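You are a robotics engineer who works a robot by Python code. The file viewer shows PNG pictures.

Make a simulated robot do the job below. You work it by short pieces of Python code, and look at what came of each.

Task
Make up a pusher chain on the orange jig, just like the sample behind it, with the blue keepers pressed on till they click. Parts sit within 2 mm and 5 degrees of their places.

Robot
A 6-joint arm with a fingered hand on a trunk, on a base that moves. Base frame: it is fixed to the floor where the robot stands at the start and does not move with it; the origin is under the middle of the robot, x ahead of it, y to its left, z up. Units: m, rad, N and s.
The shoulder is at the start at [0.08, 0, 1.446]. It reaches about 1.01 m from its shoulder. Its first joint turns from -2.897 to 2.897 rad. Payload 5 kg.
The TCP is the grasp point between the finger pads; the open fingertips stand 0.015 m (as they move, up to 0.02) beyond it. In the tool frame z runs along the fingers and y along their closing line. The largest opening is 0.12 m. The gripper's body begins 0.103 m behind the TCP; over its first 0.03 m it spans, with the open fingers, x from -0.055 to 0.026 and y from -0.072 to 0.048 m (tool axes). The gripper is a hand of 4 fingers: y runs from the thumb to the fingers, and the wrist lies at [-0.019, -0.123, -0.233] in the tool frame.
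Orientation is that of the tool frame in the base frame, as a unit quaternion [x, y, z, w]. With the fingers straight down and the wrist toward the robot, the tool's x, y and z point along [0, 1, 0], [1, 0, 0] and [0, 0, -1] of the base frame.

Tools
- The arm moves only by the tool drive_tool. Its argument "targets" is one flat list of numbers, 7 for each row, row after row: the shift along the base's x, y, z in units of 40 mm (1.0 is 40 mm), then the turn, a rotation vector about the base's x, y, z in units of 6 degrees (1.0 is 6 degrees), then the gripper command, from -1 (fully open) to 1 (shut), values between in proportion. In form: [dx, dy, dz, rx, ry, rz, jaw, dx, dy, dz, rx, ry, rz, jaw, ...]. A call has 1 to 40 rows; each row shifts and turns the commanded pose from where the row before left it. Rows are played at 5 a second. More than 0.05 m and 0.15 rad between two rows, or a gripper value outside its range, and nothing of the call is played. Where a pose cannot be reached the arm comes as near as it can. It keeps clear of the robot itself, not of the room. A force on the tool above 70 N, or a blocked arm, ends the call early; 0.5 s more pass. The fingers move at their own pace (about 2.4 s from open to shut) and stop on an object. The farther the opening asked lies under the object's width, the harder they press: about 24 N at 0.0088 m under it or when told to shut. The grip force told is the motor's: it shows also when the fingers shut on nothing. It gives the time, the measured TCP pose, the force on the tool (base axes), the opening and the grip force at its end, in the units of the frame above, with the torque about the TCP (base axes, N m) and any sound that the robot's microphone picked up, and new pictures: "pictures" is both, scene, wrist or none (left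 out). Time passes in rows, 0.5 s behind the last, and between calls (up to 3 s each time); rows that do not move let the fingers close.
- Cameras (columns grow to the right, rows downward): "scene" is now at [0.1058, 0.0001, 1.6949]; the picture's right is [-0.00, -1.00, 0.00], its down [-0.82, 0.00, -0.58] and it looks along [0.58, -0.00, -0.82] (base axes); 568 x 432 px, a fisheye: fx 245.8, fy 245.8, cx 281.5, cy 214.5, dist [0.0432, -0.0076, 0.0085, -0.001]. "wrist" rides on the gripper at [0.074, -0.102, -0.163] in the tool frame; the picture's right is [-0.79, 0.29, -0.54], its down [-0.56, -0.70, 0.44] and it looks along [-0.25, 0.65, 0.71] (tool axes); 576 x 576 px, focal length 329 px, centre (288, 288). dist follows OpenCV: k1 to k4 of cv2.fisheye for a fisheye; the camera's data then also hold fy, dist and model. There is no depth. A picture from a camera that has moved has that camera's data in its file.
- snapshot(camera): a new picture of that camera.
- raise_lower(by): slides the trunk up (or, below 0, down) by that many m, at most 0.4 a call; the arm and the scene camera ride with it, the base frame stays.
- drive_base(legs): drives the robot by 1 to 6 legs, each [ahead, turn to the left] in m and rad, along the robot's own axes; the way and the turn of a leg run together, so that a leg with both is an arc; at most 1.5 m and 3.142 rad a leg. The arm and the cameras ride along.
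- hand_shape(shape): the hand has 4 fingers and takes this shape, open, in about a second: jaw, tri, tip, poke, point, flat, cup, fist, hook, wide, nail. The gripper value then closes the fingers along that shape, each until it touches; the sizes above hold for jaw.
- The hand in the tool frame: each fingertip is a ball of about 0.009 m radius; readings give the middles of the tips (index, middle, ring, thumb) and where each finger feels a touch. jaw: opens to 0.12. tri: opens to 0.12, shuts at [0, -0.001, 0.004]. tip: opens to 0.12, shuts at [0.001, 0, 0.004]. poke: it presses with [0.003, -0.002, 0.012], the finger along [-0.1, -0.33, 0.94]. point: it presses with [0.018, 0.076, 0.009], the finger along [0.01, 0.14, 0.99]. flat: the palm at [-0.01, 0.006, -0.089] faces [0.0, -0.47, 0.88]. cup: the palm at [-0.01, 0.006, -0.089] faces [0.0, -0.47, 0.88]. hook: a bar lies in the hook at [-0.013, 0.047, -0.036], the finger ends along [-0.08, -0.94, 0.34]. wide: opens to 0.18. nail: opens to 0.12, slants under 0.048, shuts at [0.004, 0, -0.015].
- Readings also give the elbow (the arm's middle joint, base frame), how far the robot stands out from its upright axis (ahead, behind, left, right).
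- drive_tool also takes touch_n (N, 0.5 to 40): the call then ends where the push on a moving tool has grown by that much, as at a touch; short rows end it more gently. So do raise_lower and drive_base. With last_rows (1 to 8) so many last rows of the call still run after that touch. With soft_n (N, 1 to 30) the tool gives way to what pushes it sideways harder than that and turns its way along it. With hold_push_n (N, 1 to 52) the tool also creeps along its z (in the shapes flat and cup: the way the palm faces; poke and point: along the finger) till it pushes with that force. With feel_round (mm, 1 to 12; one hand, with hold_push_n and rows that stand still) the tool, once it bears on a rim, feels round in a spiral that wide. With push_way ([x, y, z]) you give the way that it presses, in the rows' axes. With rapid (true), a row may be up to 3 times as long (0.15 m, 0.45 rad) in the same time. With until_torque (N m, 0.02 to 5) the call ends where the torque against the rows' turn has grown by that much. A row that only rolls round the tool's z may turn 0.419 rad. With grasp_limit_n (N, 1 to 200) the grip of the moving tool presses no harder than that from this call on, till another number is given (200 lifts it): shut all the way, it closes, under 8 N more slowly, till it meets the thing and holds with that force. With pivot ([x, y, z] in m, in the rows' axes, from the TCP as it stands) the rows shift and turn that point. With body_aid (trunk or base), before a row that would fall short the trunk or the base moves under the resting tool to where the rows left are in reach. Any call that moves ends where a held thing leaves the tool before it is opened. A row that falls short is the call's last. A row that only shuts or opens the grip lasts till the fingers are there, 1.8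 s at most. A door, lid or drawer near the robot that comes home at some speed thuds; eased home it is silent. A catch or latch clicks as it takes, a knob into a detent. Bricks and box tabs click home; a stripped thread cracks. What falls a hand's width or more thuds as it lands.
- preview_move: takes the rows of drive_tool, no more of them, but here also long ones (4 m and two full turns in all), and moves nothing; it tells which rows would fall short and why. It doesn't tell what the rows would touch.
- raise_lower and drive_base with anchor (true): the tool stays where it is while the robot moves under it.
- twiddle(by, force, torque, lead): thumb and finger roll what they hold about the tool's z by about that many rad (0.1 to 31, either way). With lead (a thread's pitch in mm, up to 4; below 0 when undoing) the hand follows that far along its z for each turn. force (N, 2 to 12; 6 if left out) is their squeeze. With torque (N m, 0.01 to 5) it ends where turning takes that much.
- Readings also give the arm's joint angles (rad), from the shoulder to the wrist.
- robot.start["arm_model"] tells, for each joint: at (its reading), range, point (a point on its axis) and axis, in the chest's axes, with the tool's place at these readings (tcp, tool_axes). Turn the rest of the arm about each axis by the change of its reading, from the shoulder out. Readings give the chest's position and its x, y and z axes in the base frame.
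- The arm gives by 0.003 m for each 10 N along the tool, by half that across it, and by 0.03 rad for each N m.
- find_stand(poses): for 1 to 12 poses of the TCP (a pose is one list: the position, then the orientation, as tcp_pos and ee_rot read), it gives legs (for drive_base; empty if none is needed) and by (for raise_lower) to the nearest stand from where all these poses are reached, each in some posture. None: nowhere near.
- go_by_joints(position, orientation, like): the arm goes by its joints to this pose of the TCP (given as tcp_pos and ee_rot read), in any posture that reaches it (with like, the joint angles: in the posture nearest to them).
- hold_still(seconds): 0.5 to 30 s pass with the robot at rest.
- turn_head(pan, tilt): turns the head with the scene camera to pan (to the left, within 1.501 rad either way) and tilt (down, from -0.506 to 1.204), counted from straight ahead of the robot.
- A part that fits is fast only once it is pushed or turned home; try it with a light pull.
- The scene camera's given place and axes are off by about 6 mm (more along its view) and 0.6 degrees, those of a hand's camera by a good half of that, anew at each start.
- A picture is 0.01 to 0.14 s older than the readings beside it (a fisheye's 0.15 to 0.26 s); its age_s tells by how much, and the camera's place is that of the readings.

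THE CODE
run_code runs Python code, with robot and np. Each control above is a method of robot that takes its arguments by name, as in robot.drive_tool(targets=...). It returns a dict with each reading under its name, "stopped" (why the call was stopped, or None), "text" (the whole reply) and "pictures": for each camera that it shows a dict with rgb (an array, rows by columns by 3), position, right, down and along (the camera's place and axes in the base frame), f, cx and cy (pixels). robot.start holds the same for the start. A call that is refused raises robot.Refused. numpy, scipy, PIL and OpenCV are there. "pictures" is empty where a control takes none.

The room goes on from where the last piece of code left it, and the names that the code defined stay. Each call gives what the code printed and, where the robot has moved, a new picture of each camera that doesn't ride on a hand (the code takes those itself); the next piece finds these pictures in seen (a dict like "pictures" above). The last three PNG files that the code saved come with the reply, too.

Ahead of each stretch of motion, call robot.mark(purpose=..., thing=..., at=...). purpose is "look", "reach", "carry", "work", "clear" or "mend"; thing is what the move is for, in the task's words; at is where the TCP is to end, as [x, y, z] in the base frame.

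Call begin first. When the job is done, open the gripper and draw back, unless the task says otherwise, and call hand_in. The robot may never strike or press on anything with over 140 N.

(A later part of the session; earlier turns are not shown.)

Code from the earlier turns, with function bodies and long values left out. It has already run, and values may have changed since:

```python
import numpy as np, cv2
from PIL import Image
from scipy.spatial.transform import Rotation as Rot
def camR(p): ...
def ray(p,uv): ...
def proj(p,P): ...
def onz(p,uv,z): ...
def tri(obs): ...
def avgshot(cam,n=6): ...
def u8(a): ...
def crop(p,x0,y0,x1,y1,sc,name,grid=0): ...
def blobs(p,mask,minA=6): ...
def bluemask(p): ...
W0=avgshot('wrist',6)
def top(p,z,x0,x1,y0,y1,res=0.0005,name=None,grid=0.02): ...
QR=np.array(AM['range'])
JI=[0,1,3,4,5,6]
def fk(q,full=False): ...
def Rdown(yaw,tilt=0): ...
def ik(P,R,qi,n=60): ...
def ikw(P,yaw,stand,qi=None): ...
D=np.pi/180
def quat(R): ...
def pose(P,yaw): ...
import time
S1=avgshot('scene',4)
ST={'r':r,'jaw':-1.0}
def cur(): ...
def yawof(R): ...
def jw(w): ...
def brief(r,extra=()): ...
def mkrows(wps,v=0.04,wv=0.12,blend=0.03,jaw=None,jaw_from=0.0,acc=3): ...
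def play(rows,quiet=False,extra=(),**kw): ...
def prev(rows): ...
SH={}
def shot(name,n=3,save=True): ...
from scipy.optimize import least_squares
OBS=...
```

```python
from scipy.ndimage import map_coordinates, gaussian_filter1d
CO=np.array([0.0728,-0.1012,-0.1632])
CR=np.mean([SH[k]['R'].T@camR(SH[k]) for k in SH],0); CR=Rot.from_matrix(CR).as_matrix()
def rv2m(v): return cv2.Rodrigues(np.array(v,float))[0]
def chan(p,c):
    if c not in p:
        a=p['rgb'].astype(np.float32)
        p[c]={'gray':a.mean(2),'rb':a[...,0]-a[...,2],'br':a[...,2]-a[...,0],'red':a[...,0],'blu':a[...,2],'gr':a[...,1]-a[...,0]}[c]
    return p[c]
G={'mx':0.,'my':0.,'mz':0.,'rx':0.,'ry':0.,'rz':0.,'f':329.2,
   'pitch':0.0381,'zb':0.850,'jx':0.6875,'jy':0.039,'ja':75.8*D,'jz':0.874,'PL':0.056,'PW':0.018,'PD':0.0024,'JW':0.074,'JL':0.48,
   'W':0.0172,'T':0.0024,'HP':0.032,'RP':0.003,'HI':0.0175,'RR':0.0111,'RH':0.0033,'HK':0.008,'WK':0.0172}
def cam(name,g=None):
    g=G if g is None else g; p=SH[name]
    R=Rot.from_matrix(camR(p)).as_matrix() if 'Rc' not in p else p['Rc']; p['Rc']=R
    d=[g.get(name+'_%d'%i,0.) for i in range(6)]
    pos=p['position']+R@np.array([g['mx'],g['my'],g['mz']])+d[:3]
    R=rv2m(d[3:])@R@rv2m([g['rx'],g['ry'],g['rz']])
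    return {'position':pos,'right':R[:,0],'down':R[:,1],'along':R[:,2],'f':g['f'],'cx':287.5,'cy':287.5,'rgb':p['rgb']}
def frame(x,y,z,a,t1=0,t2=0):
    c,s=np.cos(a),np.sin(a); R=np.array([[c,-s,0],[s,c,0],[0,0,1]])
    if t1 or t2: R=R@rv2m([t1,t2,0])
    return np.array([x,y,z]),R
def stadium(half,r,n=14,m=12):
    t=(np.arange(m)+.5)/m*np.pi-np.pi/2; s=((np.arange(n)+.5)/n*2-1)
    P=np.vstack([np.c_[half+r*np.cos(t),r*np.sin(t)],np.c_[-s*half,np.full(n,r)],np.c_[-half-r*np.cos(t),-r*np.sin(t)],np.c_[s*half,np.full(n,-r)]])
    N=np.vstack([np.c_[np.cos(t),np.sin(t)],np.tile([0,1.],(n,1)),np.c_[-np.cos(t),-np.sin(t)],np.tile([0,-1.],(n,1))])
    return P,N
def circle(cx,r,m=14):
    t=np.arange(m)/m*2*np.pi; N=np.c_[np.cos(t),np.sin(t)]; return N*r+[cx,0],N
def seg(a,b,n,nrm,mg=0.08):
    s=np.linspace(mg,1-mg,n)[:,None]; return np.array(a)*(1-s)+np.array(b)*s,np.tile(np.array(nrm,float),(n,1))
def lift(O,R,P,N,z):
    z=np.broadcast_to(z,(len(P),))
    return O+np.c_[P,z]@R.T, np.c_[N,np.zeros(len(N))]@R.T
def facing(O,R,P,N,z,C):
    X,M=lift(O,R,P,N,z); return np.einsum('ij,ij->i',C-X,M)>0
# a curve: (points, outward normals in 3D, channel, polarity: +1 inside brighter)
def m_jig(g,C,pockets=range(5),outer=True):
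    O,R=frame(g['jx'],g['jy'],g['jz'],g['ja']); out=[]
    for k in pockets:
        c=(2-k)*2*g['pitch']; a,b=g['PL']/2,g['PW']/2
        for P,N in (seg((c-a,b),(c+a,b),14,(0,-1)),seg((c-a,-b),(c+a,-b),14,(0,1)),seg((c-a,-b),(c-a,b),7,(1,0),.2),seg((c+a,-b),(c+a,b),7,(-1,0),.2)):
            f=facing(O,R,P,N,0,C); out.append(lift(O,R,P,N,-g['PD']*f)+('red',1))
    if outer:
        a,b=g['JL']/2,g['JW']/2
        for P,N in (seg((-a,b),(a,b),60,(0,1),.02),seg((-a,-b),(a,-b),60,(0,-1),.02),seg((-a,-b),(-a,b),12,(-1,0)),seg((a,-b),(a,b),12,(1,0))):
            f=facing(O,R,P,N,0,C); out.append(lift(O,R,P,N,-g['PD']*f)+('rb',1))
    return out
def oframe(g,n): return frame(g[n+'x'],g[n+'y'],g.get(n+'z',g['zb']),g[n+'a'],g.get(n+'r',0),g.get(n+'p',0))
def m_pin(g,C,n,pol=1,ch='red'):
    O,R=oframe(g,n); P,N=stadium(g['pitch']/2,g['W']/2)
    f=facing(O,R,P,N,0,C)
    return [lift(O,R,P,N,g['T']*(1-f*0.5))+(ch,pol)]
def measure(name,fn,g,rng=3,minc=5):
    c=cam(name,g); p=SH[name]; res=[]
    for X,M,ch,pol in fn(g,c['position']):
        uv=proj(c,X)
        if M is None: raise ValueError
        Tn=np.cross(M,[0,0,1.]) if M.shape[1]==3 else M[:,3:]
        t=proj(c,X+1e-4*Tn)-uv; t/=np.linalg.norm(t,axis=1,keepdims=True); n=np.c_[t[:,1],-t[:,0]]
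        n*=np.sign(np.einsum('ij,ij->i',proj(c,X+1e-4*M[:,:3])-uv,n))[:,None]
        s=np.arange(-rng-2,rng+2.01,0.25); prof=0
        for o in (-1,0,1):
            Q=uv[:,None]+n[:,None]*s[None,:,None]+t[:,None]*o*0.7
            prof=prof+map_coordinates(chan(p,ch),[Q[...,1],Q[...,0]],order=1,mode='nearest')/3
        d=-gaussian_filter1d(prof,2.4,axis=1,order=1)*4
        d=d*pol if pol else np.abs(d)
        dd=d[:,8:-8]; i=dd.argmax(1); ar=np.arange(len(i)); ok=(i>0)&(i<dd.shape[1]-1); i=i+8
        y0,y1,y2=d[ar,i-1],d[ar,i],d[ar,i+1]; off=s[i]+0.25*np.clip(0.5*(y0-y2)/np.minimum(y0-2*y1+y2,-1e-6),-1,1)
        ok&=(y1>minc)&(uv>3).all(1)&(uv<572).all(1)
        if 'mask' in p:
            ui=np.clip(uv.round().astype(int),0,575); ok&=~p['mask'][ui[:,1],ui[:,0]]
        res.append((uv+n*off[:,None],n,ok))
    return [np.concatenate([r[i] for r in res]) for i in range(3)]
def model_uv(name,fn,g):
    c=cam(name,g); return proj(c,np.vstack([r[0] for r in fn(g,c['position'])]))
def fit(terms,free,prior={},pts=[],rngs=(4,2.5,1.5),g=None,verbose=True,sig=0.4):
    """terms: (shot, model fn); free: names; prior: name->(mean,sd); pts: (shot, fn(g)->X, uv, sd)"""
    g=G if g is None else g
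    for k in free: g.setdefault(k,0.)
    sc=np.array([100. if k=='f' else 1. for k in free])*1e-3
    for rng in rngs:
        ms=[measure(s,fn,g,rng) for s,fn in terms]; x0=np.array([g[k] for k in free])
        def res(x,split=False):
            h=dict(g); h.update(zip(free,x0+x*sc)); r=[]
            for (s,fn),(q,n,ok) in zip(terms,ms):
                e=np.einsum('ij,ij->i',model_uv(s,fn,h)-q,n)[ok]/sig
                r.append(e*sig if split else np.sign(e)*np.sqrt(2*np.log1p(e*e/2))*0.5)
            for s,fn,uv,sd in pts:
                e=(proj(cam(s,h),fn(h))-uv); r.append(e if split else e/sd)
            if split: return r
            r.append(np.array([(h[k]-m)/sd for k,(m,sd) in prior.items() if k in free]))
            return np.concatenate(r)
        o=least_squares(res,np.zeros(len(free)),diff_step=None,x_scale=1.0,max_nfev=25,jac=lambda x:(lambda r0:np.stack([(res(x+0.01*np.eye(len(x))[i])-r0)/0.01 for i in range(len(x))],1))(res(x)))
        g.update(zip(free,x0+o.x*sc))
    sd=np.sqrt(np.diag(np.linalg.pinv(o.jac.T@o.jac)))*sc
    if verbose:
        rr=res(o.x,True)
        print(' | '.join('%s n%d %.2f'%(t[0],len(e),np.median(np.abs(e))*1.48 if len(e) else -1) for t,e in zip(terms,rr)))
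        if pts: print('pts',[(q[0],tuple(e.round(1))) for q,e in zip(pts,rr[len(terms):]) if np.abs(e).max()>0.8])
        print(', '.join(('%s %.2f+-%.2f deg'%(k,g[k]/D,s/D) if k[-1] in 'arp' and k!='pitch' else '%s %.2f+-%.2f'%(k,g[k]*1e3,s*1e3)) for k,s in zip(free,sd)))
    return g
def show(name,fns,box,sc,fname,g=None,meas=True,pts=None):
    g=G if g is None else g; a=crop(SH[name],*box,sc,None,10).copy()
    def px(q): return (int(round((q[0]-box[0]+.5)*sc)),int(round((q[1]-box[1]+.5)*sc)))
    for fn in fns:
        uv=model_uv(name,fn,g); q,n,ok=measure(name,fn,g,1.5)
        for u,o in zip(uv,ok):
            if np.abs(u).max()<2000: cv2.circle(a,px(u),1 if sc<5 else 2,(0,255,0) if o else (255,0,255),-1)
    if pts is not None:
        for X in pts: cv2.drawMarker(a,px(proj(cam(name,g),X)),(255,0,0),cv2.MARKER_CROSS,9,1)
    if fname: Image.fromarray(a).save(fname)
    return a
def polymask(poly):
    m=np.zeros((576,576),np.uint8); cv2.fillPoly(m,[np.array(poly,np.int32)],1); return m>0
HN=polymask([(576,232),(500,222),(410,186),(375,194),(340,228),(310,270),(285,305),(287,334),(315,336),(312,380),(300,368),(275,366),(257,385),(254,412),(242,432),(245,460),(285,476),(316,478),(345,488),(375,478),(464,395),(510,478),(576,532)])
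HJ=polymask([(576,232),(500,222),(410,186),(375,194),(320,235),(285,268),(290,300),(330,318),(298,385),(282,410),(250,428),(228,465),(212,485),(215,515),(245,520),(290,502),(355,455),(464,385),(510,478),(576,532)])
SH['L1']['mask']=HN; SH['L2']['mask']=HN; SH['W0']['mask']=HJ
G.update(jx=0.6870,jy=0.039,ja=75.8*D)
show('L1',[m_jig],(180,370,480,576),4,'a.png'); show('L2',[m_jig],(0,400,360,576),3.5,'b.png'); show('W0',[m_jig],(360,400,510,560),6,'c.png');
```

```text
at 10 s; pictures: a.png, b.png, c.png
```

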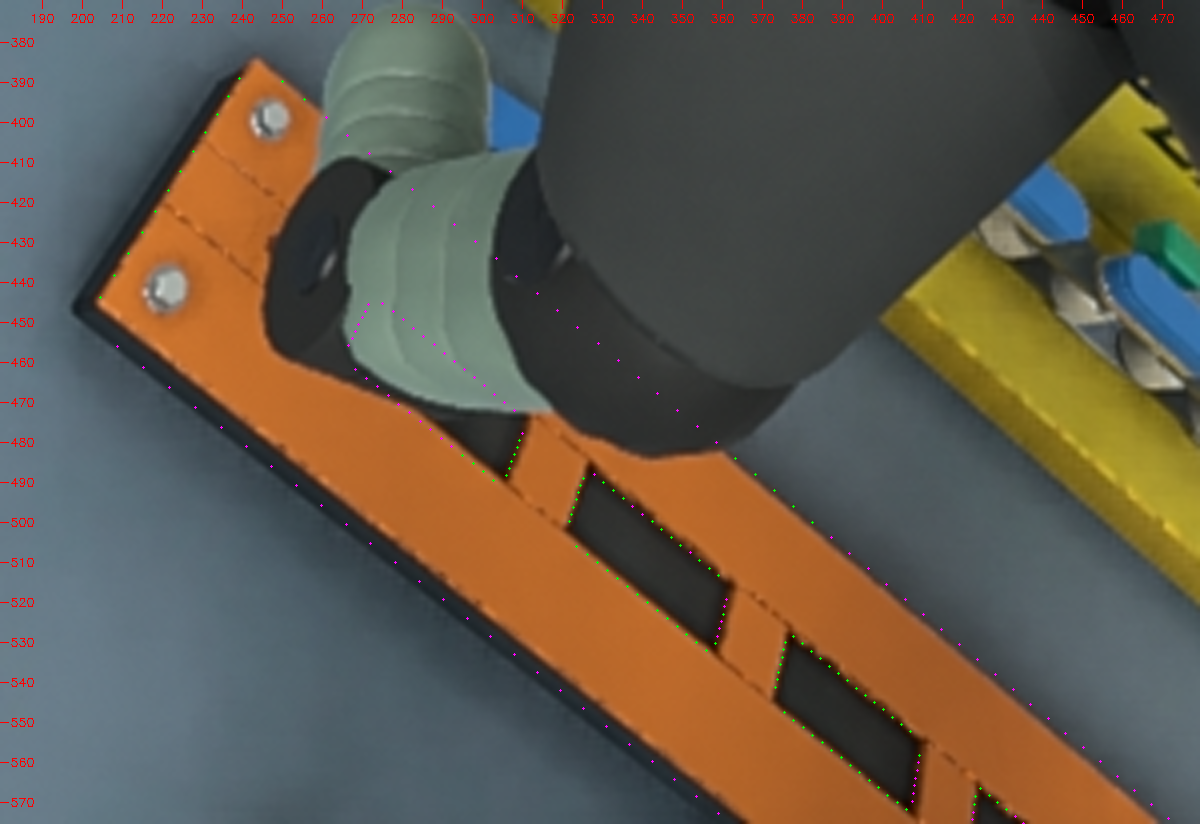

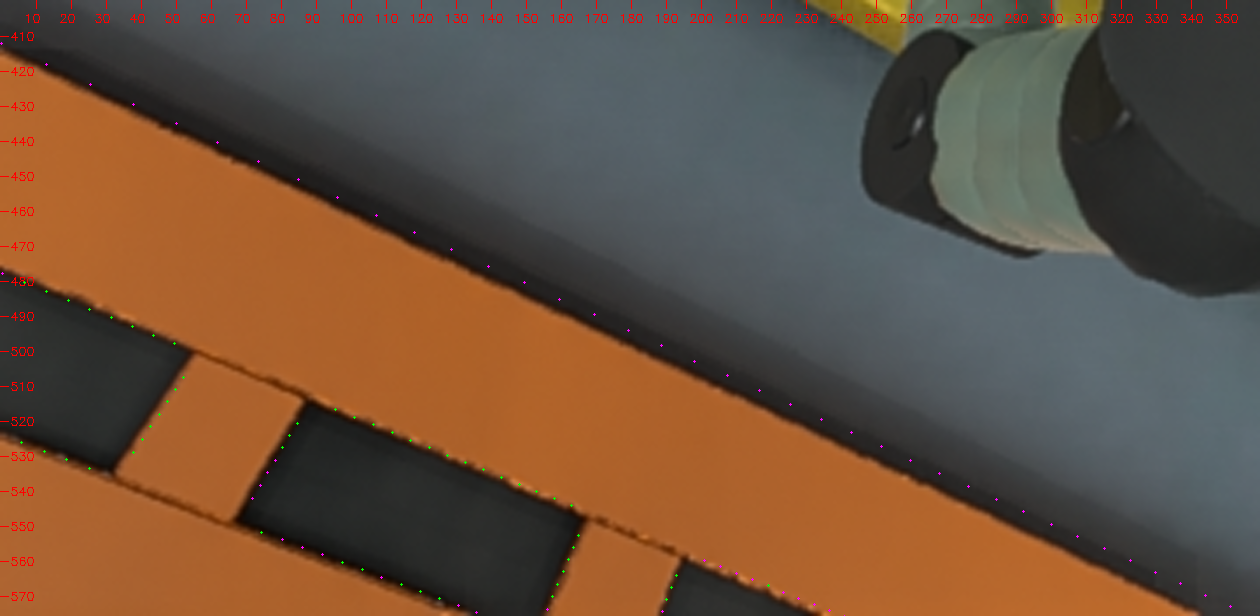

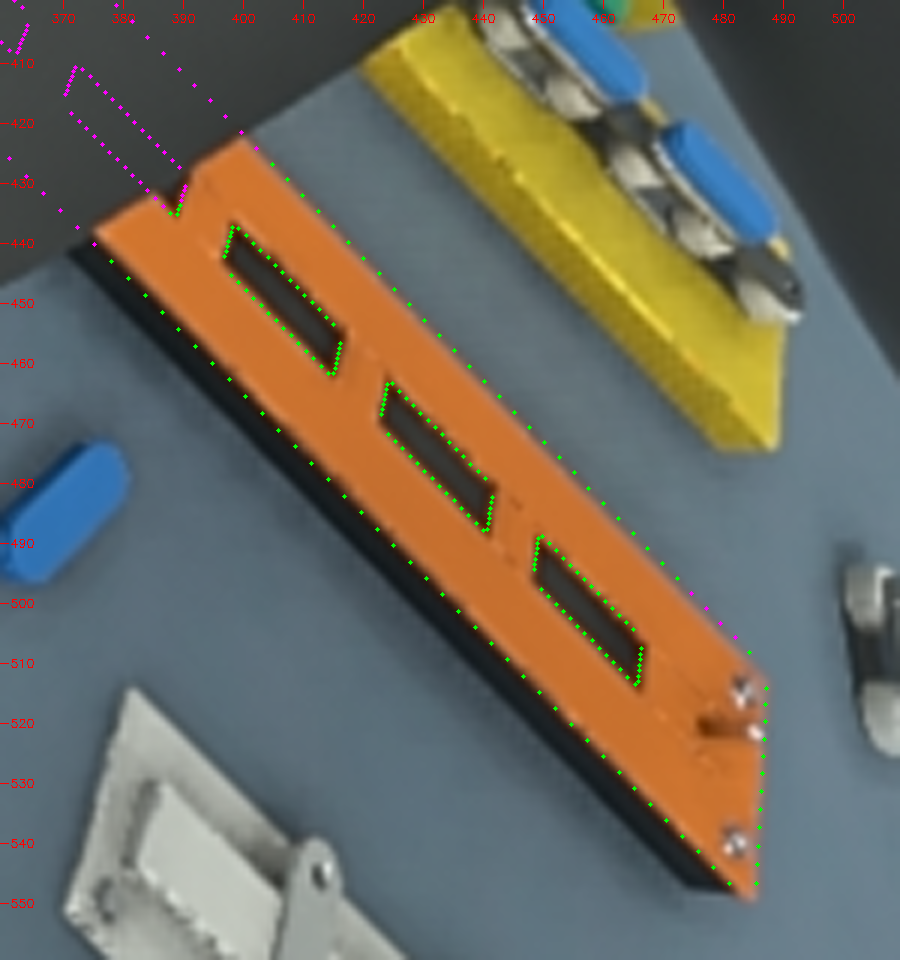

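```python
def m_inner(g,C,n,holes=True):
    O,R=oframe(g,n); h=g['pitch']/2; P,N=stadium(h,g['W']/2); f=facing(O,R,P,N,g['HI'],C)
    end=np.abs(P[:,0])>h-0.004; out=[]
    k=end&f; out.append(lift(O,R,P[k],N[k],g['HI']-g['T'])+('gray',-1))
    k=(~f)&(np.abs(P[:,0])<h-0.008)
    if k.any(): out.append(lift(O,R,P[k],N[k],g['HI'])+('rb',1))
    for s in (-1,1):
        if holes:
            P,N=circle(s*h,g['RH']); out.append(lift(O,R,P,N,g['HI'])+('gray',0))
        P,N=circle(s*h,g['RR'],24); X,M=lift(O,R,P,N,0.003); v=C-X; v[:,2]=0; v/=np.linalg.norm(v,axis=1,keepdims=True)
        k=np.einsum('ij,ij->i',v,M)>0.25; out.append(lift(O,R,P[k],N[k],g['T']+0.0005)+('red',1))
    return out
def m_keep(g,C,n):
    O,R=oframe(g,n); P,N=stadium(g['pitch']/2,g['WK']/2); f=facing(O,R,P,N,0,C)
    return [lift(O,R,P,N,g['HK']*(1-f))+('br',1)]
def pintop(g,n,s):
    O,R=oframe(g,n); return O+R@[s*g['pitch']/2,0,g['HP']]
from functools import partial as pf
def setpart(n,A,B,z=None):
    G[n+'x'],G[n+'y']=(A[:2]+B[:2])/2; G[n+'a']=np.arctan2(B[1]-A[1],B[0]-A[0])
    if z is not None: G[n+'z']=z
c=cam('L1')
setpart('p2',onz(c,(46.7,393),.882),onz(c,(92.5,418.5),.882))
setpart('p1',onz(c,(256.2,228),.882),onz(c,(277.7,244.8),.882))
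setpart('i2',onz(c,(66.5,300.7),.8675),onz(c,(109.7,286.2),.8675))
setpart('i1',onz(c,(211,256.5),.8675),onz(c,(220,284.2),.8675))
B=onz(c,(112,515.5),.882); setpart('p3',B-[0.0381,0,0],B)
c=cam('L2'); setpart('i4',onz(c,(453.3,526),.8675),onz(c,(462,571),.8675))
setpart('k1',onz(c,(100,121),.858),onz(c,(103,146),.858))
c=cam('W0'); setpart('k3',onz(c,(183,355.5),.858),onz(c,(202,370.5),.858)); setpart('k4',onz(c,(364.5,490),.858),onz(c,(376,479),.858))
TERMS=[('L1',m_jig),('L2',m_jig),('W0',m_jig),('L1',pf(m_pin,n='p2')),('W0',pf(m_pin,n='p2')),('L1',pf(m_pin,n='p1')),('L1',pf(m_pin,n='p3')),
 ('L1',pf(m_inner,n='i2')),('L1',pf(m_inner,n='i1')),('W0',pf(m_inner,n='i2',holes=False)),('L2',pf(m_inner,n='i4')),('L2',pf(m_keep,n='k1')),('W0',pf(m_keep,n='k3')),('W0',pf(m_keep,n='k4'))]
PTS=[('L1',pf(pintop,n='p2',s=-1),(46.7,393),.7),('L1',pf(pintop,n='p2',s=1),(92.5,418.5),.7),('W0',pf(pintop,n='p2',s=-1),(256.2,339.8),.7),('W0',pf(pintop,n='p2',s=1),(273.2,353.8),.7),
 ('L1',pf(pintop,n='p1',s=-1),(256.2,228),.7),('L1',pf(pintop,n='p1',s=1),(277.7,244.8),.7),('L1',pf(pintop,n='p3',s=1),(112,515.5),.7),('W0',pf(pintop,n='p3',s=1),(285.5,394.8),.7)]
PRI={'mx':(0,.003),'my':(0,.003),'mz':(0,.004),'rx':(0,.006),'ry':(0,.006),'rz':(0,.006),'f':(329.2,0.1)}
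def shotpars(s,sp=0.0005,sr=0.001):
    for i in range(6): PRI[s+'_%d'%i]=(0,sp if i<3 else sr)
    return [s+'_%d'%i for i in range(6)]
OB=[n+c for n in ('p1','p2','p3','i1','i2','i4','k1','k3','k4') for c in 'xya']
t=time.time()
fit(TERMS,OB+['mx','my','mz','rx','ry','rz','pitch','zb','jx','jy','ja','jz','PL','PW','PD','JW','JL','W','HP','HI','RR','RH','HK','WK']+shotpars('L1')+shotpars('L2')+shotpars('W0'),PRI,PTS)
print(time.time()-t)
show('L1',[t[1] for t in TERMS if t[0]=='L1'],(20,210,300,576),3,'a.png'); show('L2',[m_jig],(0,400,360,576),3.5,'b.png');
```

```text
Traceback (most recent call last):
  File "code15", line 42, in <module>
    fit(TERMS,OB+['mx','my','mz','rx','ry','rz','pitch','zb','jx','jy','ja','jz','PL','PW','PD','JW','JL','W','HP','HI','RR','RH','HK','WK']+shotpars('L1')+shotpars('L2')+shotpars('W0'),PRI,PTS)
    ~~~^^^^^^^^^^^^^^^^^^^^^^^^^^^^^^^^^^^^^^^^^^^^^^^^^^^^^^^^^^^^^^^^^^^^^^^^^^^^^^^^^^^^^^^^^^^^^^^^^^^^^^^^^^^^^^^^^^^^^^^^^^^^^^^^^^^^^^^^^^^^^^^^^^^^^^^^^^^^^^^^^^^^^^^^^^^^^^^^^^^^^^^^^^^
  File "code14", line 96, in fit
    o=least_squares(res,np.zeros(len(free)),diff_step=None,x_scale=1.0,max_nfev=25,jac=lambda x:(lambda r0:np.stack([(res(x+0.01*np.eye(len(x))[i])-r0)/0.01 for i in range(len(x))],1))(res(x)))
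  File "code14", line 89, in res
    e=np.einsum('ij,ij->i',model_uv(s,fn,h)-q,n)[ok]/sig
                           ~~~~~~~~~~~~~~~~^~
ValueError: operands could not be broadcast together with shapes (40,2) (41,2)
at 10 s; pictures: none, as the robot has not moved
```

```python
REC={'mode':None,'l':[],'i':0}
def frozen(f):
    if REC['mode']=='play':
        v=REC['l'][REC['i']]; REC['i']+=1; return v
    v=f()
    if REC['mode']=='rec': REC['l'].append(v)
    return v
def facing(O,R,P,N,z,C,th=0.0):
    def f():
        X,M=lift(O,R,P,N,z); v=C-X; v[:,2]=0; v/=np.linalg.norm(v,axis=1,keepdims=True)
        return np.einsum('ij,ij->i',v,M)>th
    return frozen(f)
def m_inner(g,C,n,holes=True):
    O,R=oframe(g,n); h=g['pitch']/2; P,N=stadium(h,g['W']/2); f=facing(O,R,P,N,g['HI'],C)
    end=np.abs(P[:,0])>h*0.8; out=[]
    k=end&f; out.append(lift(O,R,P[k],N[k],g['HI']-g['T'])+('gray',-1))
    k=(~f)&(np.abs(P[:,0])<h*0.6)
    if k.any(): out.append(lift(O,R,P[k],N[k],g['HI'])+('rb',1))
    for s in (-1,1):
        if holes:
            P,N=circle(s*h,g['RH']); out.append(lift(O,R,P,N,g['HI'])+('gray',0))
        P,N=circle(s*h,g['RR'],24); k=facing(O,R,P,N,0.003,C,0.25); out.append(lift(O,R,P[k],N[k],g['T']+0.0005)+('red',1))
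    return out
def fit(terms,free,prior={},pts=[],rngs=(4,2.5,1.5),g=None,verbose=True,sig=0.4,iters=3):
    g=G if g is None else g
    for k in free: g.setdefault(k,0.)
    sc=np.array([100. if k=='f' else 1. for k in free])*1e-3; n_=len(free)
    class Spy(dict):
        def __getitem__(s,k): s.used.add(k); return dict.__getitem__(s,k)
        def get(s,k,d=None): s.used.add(k); return dict.get(s,k,d)
    for rng in rngs:
        blocks=[]
        for s,fn in terms:
            REC.update(mode='rec',l=[]); q,n,ok=measure(s,fn,g,rng); l=REC['l']
            def b(h,s=s,fn=fn,q=q,n=n,ok=ok,l=l):
                REC.update(mode='play',l=l,i=0); u=model_uv(s,fn,h); REC['mode']=None
                return np.einsum('ij,ij->i',u-q,n)[ok]
            blocks.append((b,sig*2,sig*max(1,rng/1.5)))
        REC['mode']=None
        for s,fn,uv,sd in pts: blocks.append(((lambda h,s=s,fn=fn,uv=uv:proj(cam(s,h),fn(h))-uv),sd,3*sd))
        for it in range(iters):
            H=np.zeros((n_,n_)); bb=np.zeros(n_); rr=[]
            for b,sd,c in blocks:
                sp=Spy(g); sp.used=set(); e=b(sp); rr.append(e)
                if not len(e): continue
                idx=[i for i,k in enumerate(free) if k in sp.used]; J=np.zeros((len(e),len(idx)))
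                for a,i in enumerate(idx):
                    h=dict(g); h[free[i]]+=0.01*sc[i]; J[:,a]=(b(h)-e)/0.01
                w=1/(1+(e/c)**2/2)/sd**2
                H[np.ix_(idx,idx)]+=J.T@(J*w[:,None]); bb[idx]+=J.T@(w*e)
            for i,k in enumerate(free):
                if k in prior: m,sd=prior[k]; H[i,i]+=(sc[i]/sd)**2; bb[i]+=(g[k]-m)*sc[i]/sd**2
            dx=-np.linalg.solve(H+1e-4*np.eye(n_),bb)
            for i,k in enumerate(free): g[k]+=dx[i]*sc[i]
    sd=np.sqrt(np.diag(np.linalg.inv(H+1e-6*np.eye(n_))))*sc
    if verbose:
        print(' | '.join('%s n%d %.2f'%(t[0],len(e),np.median(np.abs(e))*1.48 if len(e) else -1) for t,e in zip(terms,rr)))
        bad=[(q[0],e.round(1).tolist()) for q,e in zip(pts,rr[len(terms):]) if np.abs(e).max()>0.8]
        if bad: print('pts',bad)
        print(', '.join(('%s %.2f+-%.2f deg'%(k,g[k]/D,s/D) if k[-1] in 'arp' else '%s %.2f+-%.2f'%(k,g[k]*1e3,s*1e3)) for k,s in zip(free,sd)))
    return g
TERMS=[('L1',m_jig),('L2',m_jig),('W0',m_jig),('L1',pf(m_pin,n='p2')),('W0',pf(m_pin,n='p2')),('L1',pf(m_pin,n='p1')),('L1',pf(m_pin,n='p3')),
 ('L1',pf(m_inner,n='i2')),('L1',pf(m_inner,n='i1')),('W0',pf(m_inner,n='i2',holes=False)),('L2',pf(m_inner,n='i4')),('L2',pf(m_keep,n='k1')),('W0',pf(m_keep,n='k3')),('W0',pf(m_keep,n='k4'))]
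t=time.time()
fit(TERMS,OB+['mx','my','mz','rx','ry','rz','pitch','zb','jx','jy','ja','jz','PL','PW','PD','JW','JL','W','HP','HI','RR','RH','HK','WK']+shotpars('L1')+shotpars('L2')+shotpars('W0'),PRI,PTS)
print(time.time()-t)
show('L1',[t[1] for t in TERMS if t[0]=='L1'],(20,210,300,576),3,'a.png'); show('L2',[m_jig],(0,400,360,576),3.5,'b.png');
```

```text
L1 n162 0.16 | L2 n98 0.26 | W0 n213 0.25 | L1 n51 0.21 | W0 n47 0.23 | L1 n50 0.15 | L1 n36 0.27 | L1 n50 0.26 | L1 n54 0.36 | W0 n34 0.27 | L2 n54 0.47 | L2 n51 0.32 | W0 n52 0.27 | W0 n52 0.52
p1x 985.51+-4.07, p1y 299.07+-3.54, p1a -97.31+-1.08 deg, p2x 703.95+-3.55, p2y 393.58+-3.16, p2a -97.36+-0.38 deg, p3x 629.52+-3.42, p3y 327.84+-3.04, p3a 2.02+-0.62 deg, i1x 896.18+-3.82, i1y 340.82+-3.40, i1a -140.13+-0.78 deg, i2x 798.21+-3.71, i2y 434.80+-3.30, i2a -33.49+-0.53 deg, i4x 699.81+-3.27, i4y -302.90+-3.71, i4a -176.10+-0.97 deg, k1x 1026.26+-4.09, k1y 176.74+-3.56, k1a -156.42+-0.61 deg, k3x 626.26+-3.55, k3y 482.72+-3.15, k3a -97.93+-0.89 deg, k4x 598.72+-3.23, k4y 104.65+-3.19, k4a -41.06+-1.15 deg, mx 0.39+-2.92, my -0.08+-2.94, mz 0.71+-3.87, rx -1.01+-2.15, ry 1.12+-2.12, rz -0.98+-2.41, pitch 38.17+-0.11, zb 852.56+-3.76, jx 687.01+-3.29, jy 38.76+-3.04, ja 75.20+-0.15 deg, jz 875.65+-3.74, PL 56.77+-0.28, PW 18.12+-0.13, PD 1.62+-0.31, JW 70.31+-0.27, JL 480.78+-1.23, W 17.27+-0.13, HP 29.01+-0.71, HI 18.57+-0.50, RR 11.07+-0.31, RH 1.33+-0.23, HK 7.99+-0.77, WK 16.82+-0.36, L1_0 0.13+-0.42, L1_1 0.27+-0.40, L1_2 0.26+-0.43, L1_3 0.45+-0.83, L1_4 -0.48+-0.91, L1_5 -0.46+-0.80, L2_0 -0.10+-0.47, L2_1 -0.13+-0.47, L2_2 -0.13+-0.47, L2_3 -0.20+-0.97, L2_4 0.24+-0.98, L2_5 0.23+-0.86, W0_0 -0.03+-0.48, W0_1 -0.15+-0.47, W0_2 -0.13+-0.47, W0_3 -0.28+-0.86, W0_4 0.28+-0.93, W0_5 0.22+-0.82
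3.0260469913482666
at 10 s; pictures: a.png, b.png
```

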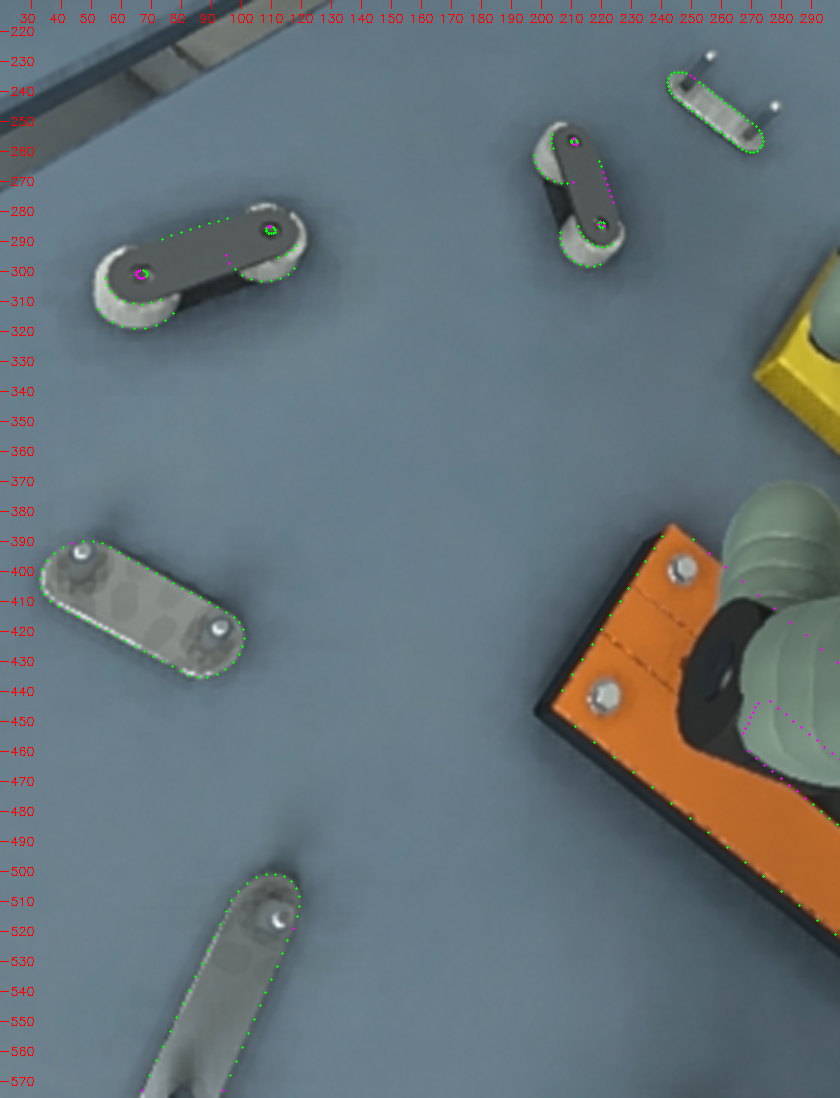

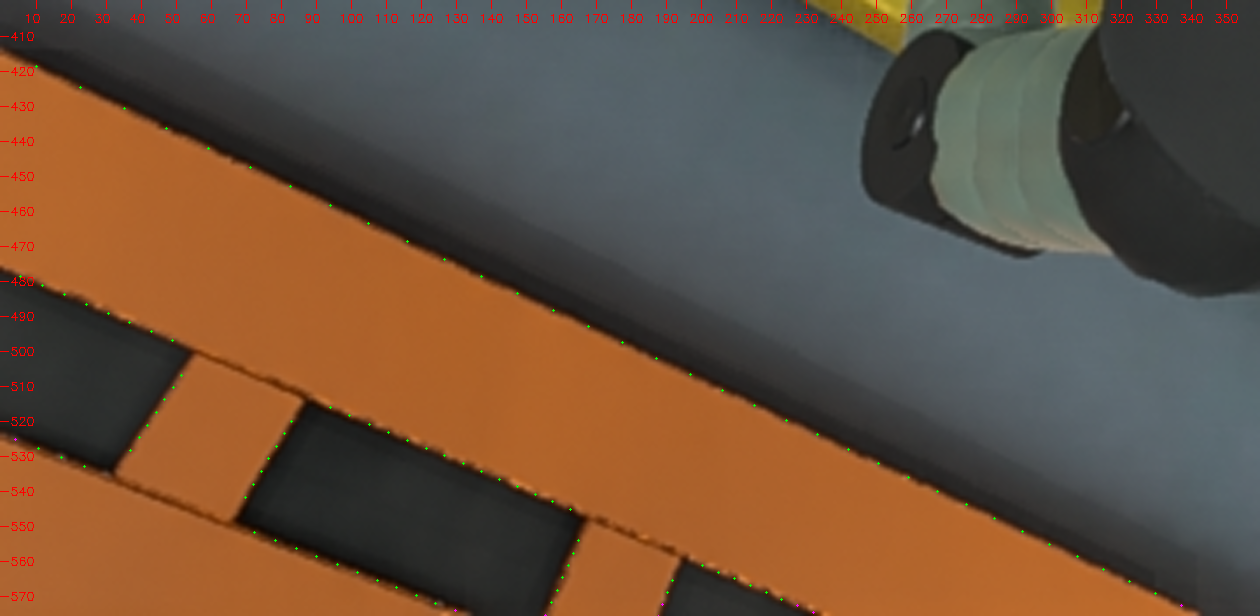

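```python
G.update(pitch=0.0381,RH=0.0033)
def jp(s,t=0,z=0,g=None):
    g=G if g is None else g; O,R=frame(g['jx'],g['jy'],g['jz'],g['ja']); return O+R@[s,t,z]
def sp(x,y): return (150+x/4-.5,130+y/4-.5)
known=[((G['k1x'],G['k1y'],.858),sp(506,233)),((G['k3x'],G['k3y'],.858),sp(132,512)),((G['k4x'],G['k4y'],.858),sp(506,604)),((G['i2x'],G['i2y'],.864),sp(228,369)),((G['i4x'],G['i4y'],.864),sp(949,546)),((G['p2x'],G['p2y'],.855),sp(237,457)),((G['i1x'],G['i1y'],.864),sp(335,304))]
known+=[(jp((2-k)*.0762),sp(*u)) for k,u in enumerate([(445,459),(519,488),(596,517),(673,547),(752,575)])]
def adj(p,x):
    q=dict(p); R=rv2m(x[3:])@camR(p); q.update(position=p['position']+x[:3],right=R[:,0],down=R[:,1],along=R[:,2]); return q
o=least_squares(lambda x:np.r_[np.concatenate([proj(adj(S1,x),X)-u for X,u in known])/0.3,x[:3]/0.006,x[3:]/0.01],np.zeros(6),x_scale=0.01)
print(o.x,np.abs(o.fun[:-6]).max()*0.3); SC=o.x; S1c=adj(S1,SC)
top(S1c,0.858,0.45,1.12,-0.42,0.52,0.0007,'a.png',0.05)
c=cam('W0'); print(onz(c,(537.3,539.7),.8816),onz(c,(544,562.3),.8816))
print(onz(cam('L2'),(216,170),.8816))
```

```text
[-0.0043  0.0033  0.0013  0.0077  0.0083  0.0008] 0.5724946468216103
[ 0.6652 -0.3674  0.8816] [ 0.6284 -0.3787  0.8816]
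[1.039  0.0579 0.8816]
at 10 s; pictures: a.png
```

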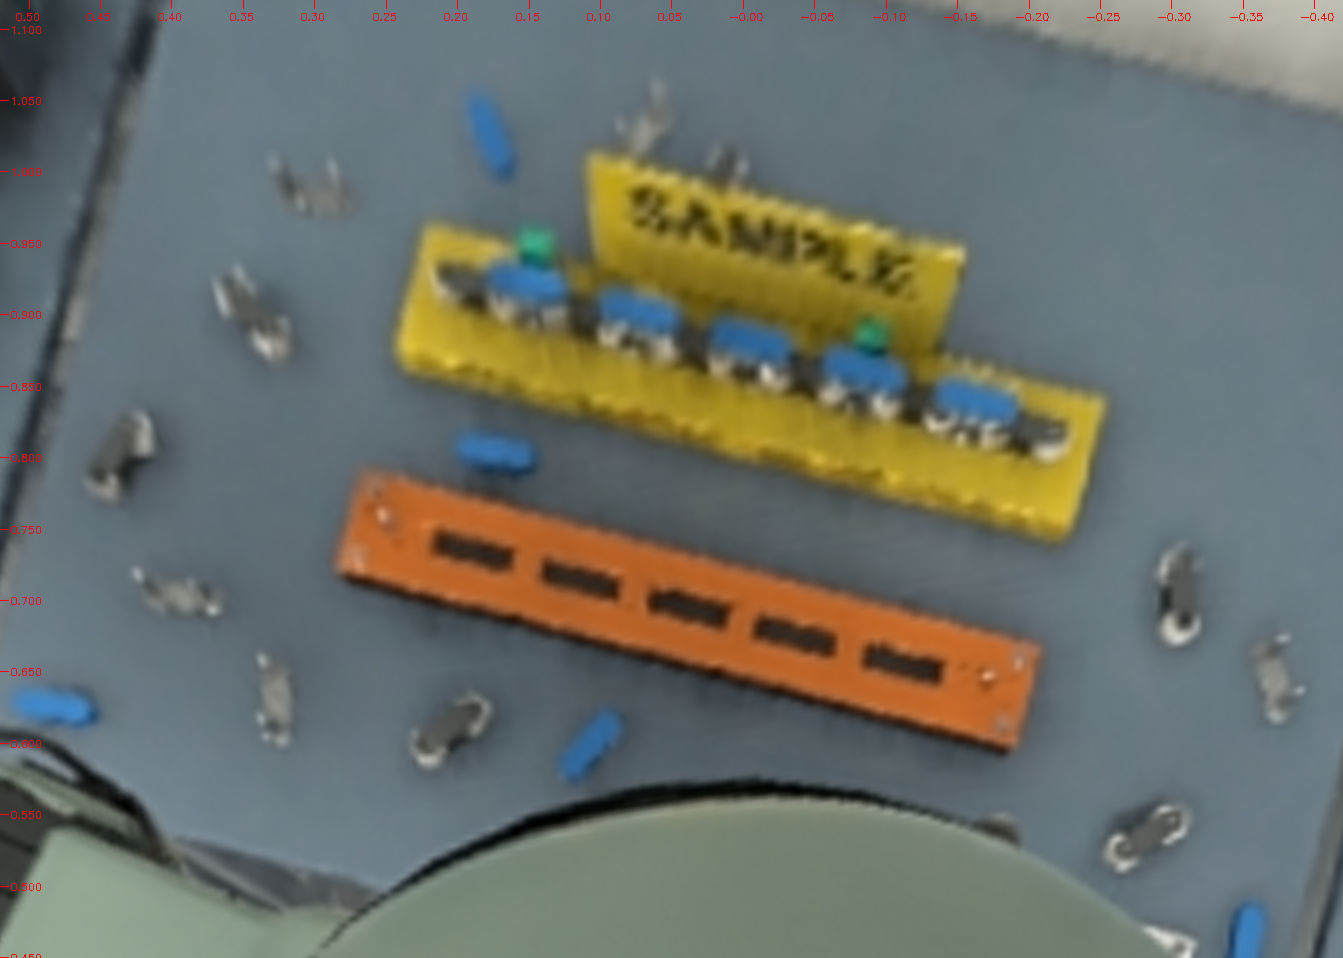

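```python
setpart('p4',np.array([0.6284,-0.3787]),np.array([0.6652,-0.3674]))
G.update(p5x=1.023,p5y=0.068,p5a=-33*D,i3x=0.608,i3y=0.203,i3a=-48*D,i5x=0.535,i5y=-0.281,i5a=-55*D,i6x=0.988,i6y=0.010,i6a=0.,k2x=0.804,k2y=0.172,k2a=81*D,k5x=0.461,k5y=-0.352,k5a=-6*D)
BS=(0.2092,0.016,0.1525)
def reach(P,yaw,czs=(1.30,1.35,1.40,1.446,1.50,1.55),up=0.06):
    o=''
    for cz in czs:
        q,e,ez=ikw(P,yaw,BS+(cz,)); q2,e2,_=ikw(np.array(P)+[0,0,up],yaw,BS+(cz,),q)
        o+=' %.2f:%s'%(cz,'--------' if e>1e-3 else '%s%.2f/%.2f'%('' if e2<1e-3 else '!',min(np.min((q2-QR[:,0])[JI]),np.min((QR[:,1]-q2)[JI]),np.min((q-QR[:,0])[JI]),np.min((QR[:,1]-q)[JI])),ez))
    return o
for n in ['p1','p2','p3','p4','p5','i1','i2','i3','i4','i5','i6','k1','k2','k3','k4','k5']:
    rad=np.arctan2(G[n+'y']-0.028,G[n+'x']-0.288)
    for s in (-1,1):
        yaw=(G[n+'a']+s*np.pi/2+np.pi)%(2*np.pi)-np.pi
        if abs(yaw-rad)<115*D: print(n,'%5.0f'%(yaw/D),reach((G[n+'x'],G[n+'y'],0.865),yaw))
for n,P,yaw in [('jl',jp(.19,0,.02),-14.8),('jm',jp(0,0,.02),-14.8),('jr',jp(-.19,0,.02),-14.8),('o1',(0.525,0.008,0.87),-104.8),('o1',(0.525,0.008,0.87),75.2),('o2',(0.507,-0.06,0.87),-104.8),('o3',(0.49,-0.125,0.87),-104.8),('o4',(0.473,-0.19,0.87),-104.8),('o5',(0.455,-0.26,0.87),-104.8)]:
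    print(n,'%5.0f'%yaw,reach(P,yaw*D))
```

```text
p1    -7  1.30:0.52/1.02 1.35:0.63/1.06 1.40:0.74/1.11 1.45:0.74/1.16 1.50:0.32/1.26 1.55:--------
p2    -7  1.30:0.08/0.93 1.35:0.19/0.97 1.40:0.31/1.01 1.45:0.41/1.06 1.50:0.54/1.11 1.55:0.66/1.16
p3    92  1.30:!0.00/0.91 1.35:0.08/0.95 1.40:0.20/1.00 1.45:0.31/1.04 1.50:0.44/1.10 1.55:0.56/1.15
p4   -73  1.30:0.17/0.91 1.35:0.31/0.96 1.40:0.45/1.00 1.45:0.57/1.05 1.50:0.72/1.10 1.55:0.86/1.15
p5    57  1.30:0.45/1.08 1.35:0.56/1.14 1.40:!0.00/1.24 1.45:-------- 1.50:-------- 1.55:--------
i1   130  1.30:-------- 1.35:-------- 1.40:-------- 1.45:-------- 1.50:-------- 1.55:--------
i1   -50  1.30:0.12/1.04 1.35:0.21/1.08 1.40:0.31/1.13 1.45:0.41/1.19 1.50:-------- 1.55:--------
i2    57  1.30:0.38/0.96 1.35:0.49/1.00 1.40:0.61/1.05 1.45:0.73/1.09 1.50:0.87/1.15 1.55:0.86/1.21
i3    42  1.30:!0.00/0.89 1.35:0.07/0.94 1.40:0.17/1.00 1.45:0.28/1.05 1.50:0.41/1.10 1.55:0.55/1.15
i4   -86  1.30:0.05/0.92 1.35:0.17/0.96 1.40:0.29/1.01 1.45:0.40/1.05 1.50:0.53/1.10 1.55:0.66/1.15
i5  -145  1.30:-------- 1.35:-------- 1.40:-------- 1.45:-------- 1.50:!0.00/1.10 1.55:0.09/1.15
i5    35  1.30:-------- 1.35:-------- 1.40:-------- 1.45:!0.00/1.05 1.50:0.07/1.10 1.55:0.19/1.15
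i6   -90  1.30:0.10/1.08 1.35:0.20/1.14 1.40:!0.00/1.24 1.45:-------- 1.50:-------- 1.55:--------
i6    90  1.30:-------- 1.35:-------- 1.40:-------- 1.45:-------- 1.50:-------- 1.55:--------
k1   114  1.30:-------- 1.35:-------- 1.40:-------- 1.45:-------- 1.50:-------- 1.55:--------
k1   -66  1.30:0.33/1.15 1.35:-------- 1.40:-------- 1.45:-------- 1.50:-------- 1.55:--------
k2    -9  1.30:0.17/0.91 1.35:0.31/0.96 1.40:0.44/1.00 1.45:0.57/1.04 1.50:0.72/1.10 1.55:0.86/1.15
k3    -8  1.30:0.02/0.94 1.35:0.12/0.98 1.40:0.22/1.03 1.45:0.32/1.07 1.50:0.44/1.12 1.55:0.56/1.18
k4    49  1.30:!0.00/0.89 1.35:0.06/0.95 1.40:0.16/1.00 1.45:0.26/1.05 1.50:0.40/1.10 1.55:0.53/1.15
k5   -96  1.30:0.03/0.89 1.35:0.19/0.94 1.40:0.29/0.99 1.45:0.39/1.04 1.50:0.52/1.09 1.55:0.65/1.14
jl   -15  1.30:!0.00/0.91 1.35:0.11/0.95 1.40:0.24/1.00 1.45:0.37/1.04 1.50:0.51/1.09 1.55:0.64/1.14
jm   -15  1.30:!0.00/0.89 1.35:0.08/0.94 1.40:0.16/0.99 1.45:0.26/1.04 1.50:0.38/1.10 1.55:0.51/1.15
jr   -15  1.30:!0.00/0.89 1.35:0.08/0.94 1.40:0.17/0.99 1.45:0.26/1.04 1.50:0.38/1.10 1.55:0.51/1.15
o1  -105  1.30:-------- 1.35:-------- 1.40:-------- 1.45:-------- 1.50:-------- 1.55:!0.00/1.15
o1    75  1.30:-------- 1.35:-------- 1.40:-------- 1.45:!0.00/1.04 1.50:0.01/1.10 1.55:0.12/1.15
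o2  -105  1.30:-------- 1.35:-------- 1.40:-------- 1.45:-------- 1.50:!0.00/1.11 1.55:0.08/1.15
o3  -105  1.30:-------- 1.35:-------- 1.40:!0.00/1.01 1.45:0.01/1.06 1.50:0.15/1.11 1.55:0.27/1.16
o4  -105  1.30:-------- 1.35:!0.00/0.95 1.40:0.06/1.01 1.45:0.19/1.06 1.50:0.33/1.11 1.55:0.45/1.16
o5  -105  1.30:!0.00/0.89 1.35:0.03/0.95 1.40:0.14/1.00 1.45:0.24/1.05 1.50:0.38/1.10 1.55:0.51/1.15
at 10 s; pictures: none, as the robot has not moved
```

```python
def tcpcam(p):
    R=Rot.from_matrix(camR(p)).as_matrix()@CR.T
    return p['position']-R@CO,R
ST['cp']=None
def cur():
    """the TCP pose as the hand camera's pose gives it (less noise than the TCP reading)"""
    if ST.get('cp') is None or ST['cp'][0] is not ST['r']:
        p=robot.snapshot(camera='wrist')['pictures']['wrist']; P,R=tcpcam(p); ST['cp']=(ST['r'],P,Rot.from_matrix(R))
    return ST['cp'][1].copy(),ST['cp'][2]
DIFF=[]
def brief(r,extra=()):
    P,R=cur(); DIFF.append(np.r_[R.inv().apply(np.array(r['tcp_pos'])-P),(R.inv()*Rot.from_quat(r['ee_rot'])).as_rotvec()])
    print('t',r['clock'],'tcp',P,'yaw %.2f'%(yawof(R)/D),'z_t',R.as_matrix()[:2,2].round(3),'F',r['contact_force'],'w',r['grip_width'],'gf',r['gripper_force'],'stop:',r['stopped'])
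    known=('clock','tcp_pos','ee_rot','contact_force','moment','grip_width','gripper_force','shape','fingertips','joint','elbow','trunk travel','robot x','stands out','chest','head pan')
    for l in r['text'].split('\n'):
        if not l.startswith(known) or l.startswith(tuple(extra) or ('~',)): print('   ',l)
def ux(a): return np.array([np.cos(a),np.sin(a),0])
def wrap(a): return (a+np.pi)%(2*np.pi)-np.pi
def grasp_yaw(n,near): return near+((G[n+'a']+np.pi/2-near+np.pi/2)%np.pi-np.pi/2)
def cen(n): return np.array([G[n+'x'],G[n+'y'],G.get(n+'z',G['zb'])])
yaw=grasp_yaw('p4',-73*D); Pg=cen('p4')-0.01905*ux(yaw+np.pi/2)+[0,0,0.019]
robot.mark(purpose='reach',thing='pin link',at=Pg.tolist())
ST['r']=robot.hand_shape(shape='tip')
rows=mkrows([(Pg+[0.02,0.04,0.09],yaw+8*D),(Pg+[0,0,0.035],yaw)],jaw=jw(0.022),blend=0.04)
r=play(rows,extra=('fingertips',)); print(Pg+[0,0,0.035],yaw/D)
p=shot('A1')
```

```text
t 14.4 tcp [ 0.6284 -0.3781  0.906 ] yaw -72.97 z_t [-0.004 -0.003] F [0.2, -0.1, 0.3] w 0.0216 gf 0.1 stop: None
    fingertips: [[0.0018, 0.0189, 0.0053], [-0.0122, -0.0039, -0.0566], [-0.034, -0.0088, -0.0651], [-0.0002, -0.0224, 0.0042]]
[ 0.6286 -0.3786  0.9066] -72.93009901408946
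at 14 s; pictures: scene, w.png
```

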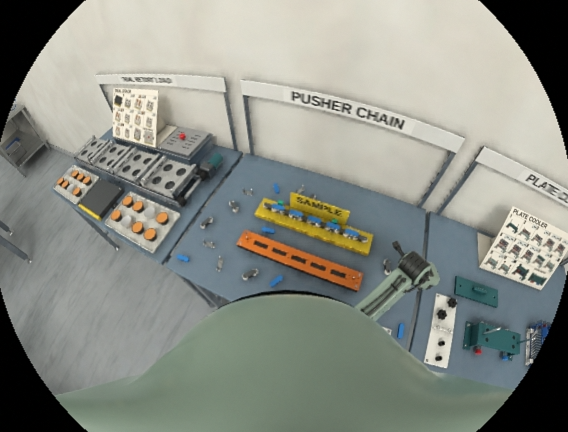

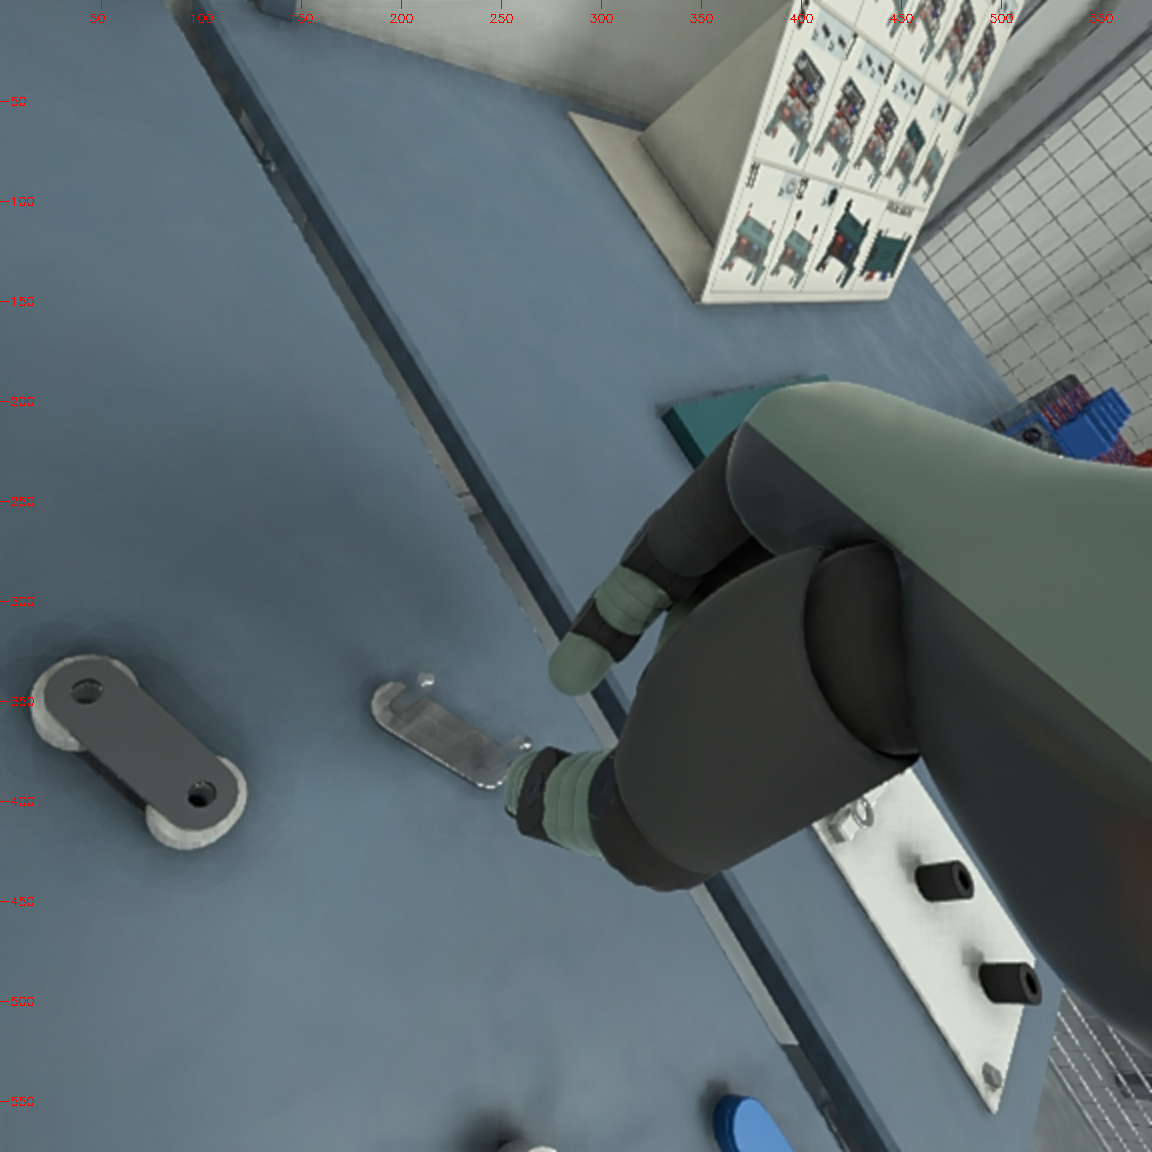

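```python
HT=polymask([(576,230),(500,218),(410,186),(375,194),(320,255),(292,298),(270,330),(278,349),(300,349),(314,338),(306,370),(268,371),(250,385),(251,412),(265,422),(300,434),(325,449),(350,444),(458,385),(510,478),(576,532)])
SH['A1']['mask']=HT
a=show('A1',[pf(m_pin,n='p4',ch='rb')],(170,315,320,425),8,'a.png',pts=[pintop(G,'p4',1),pintop(G,'p4',-1)])
show('A1',[pf(m_inner,n='i4')],(0,315,140,435),8,'b.png')
x=chan(SH['A1'],'rb')[315:425,170:320]; Image.fromarray(cv2.resize(u8((x+45)*4),None,fx=6,fy=6,interpolation=cv2.INTER_CUBIC)).save('c.png')
```

```text
at 14 s; pictures: a.png, b.png, c.png
```

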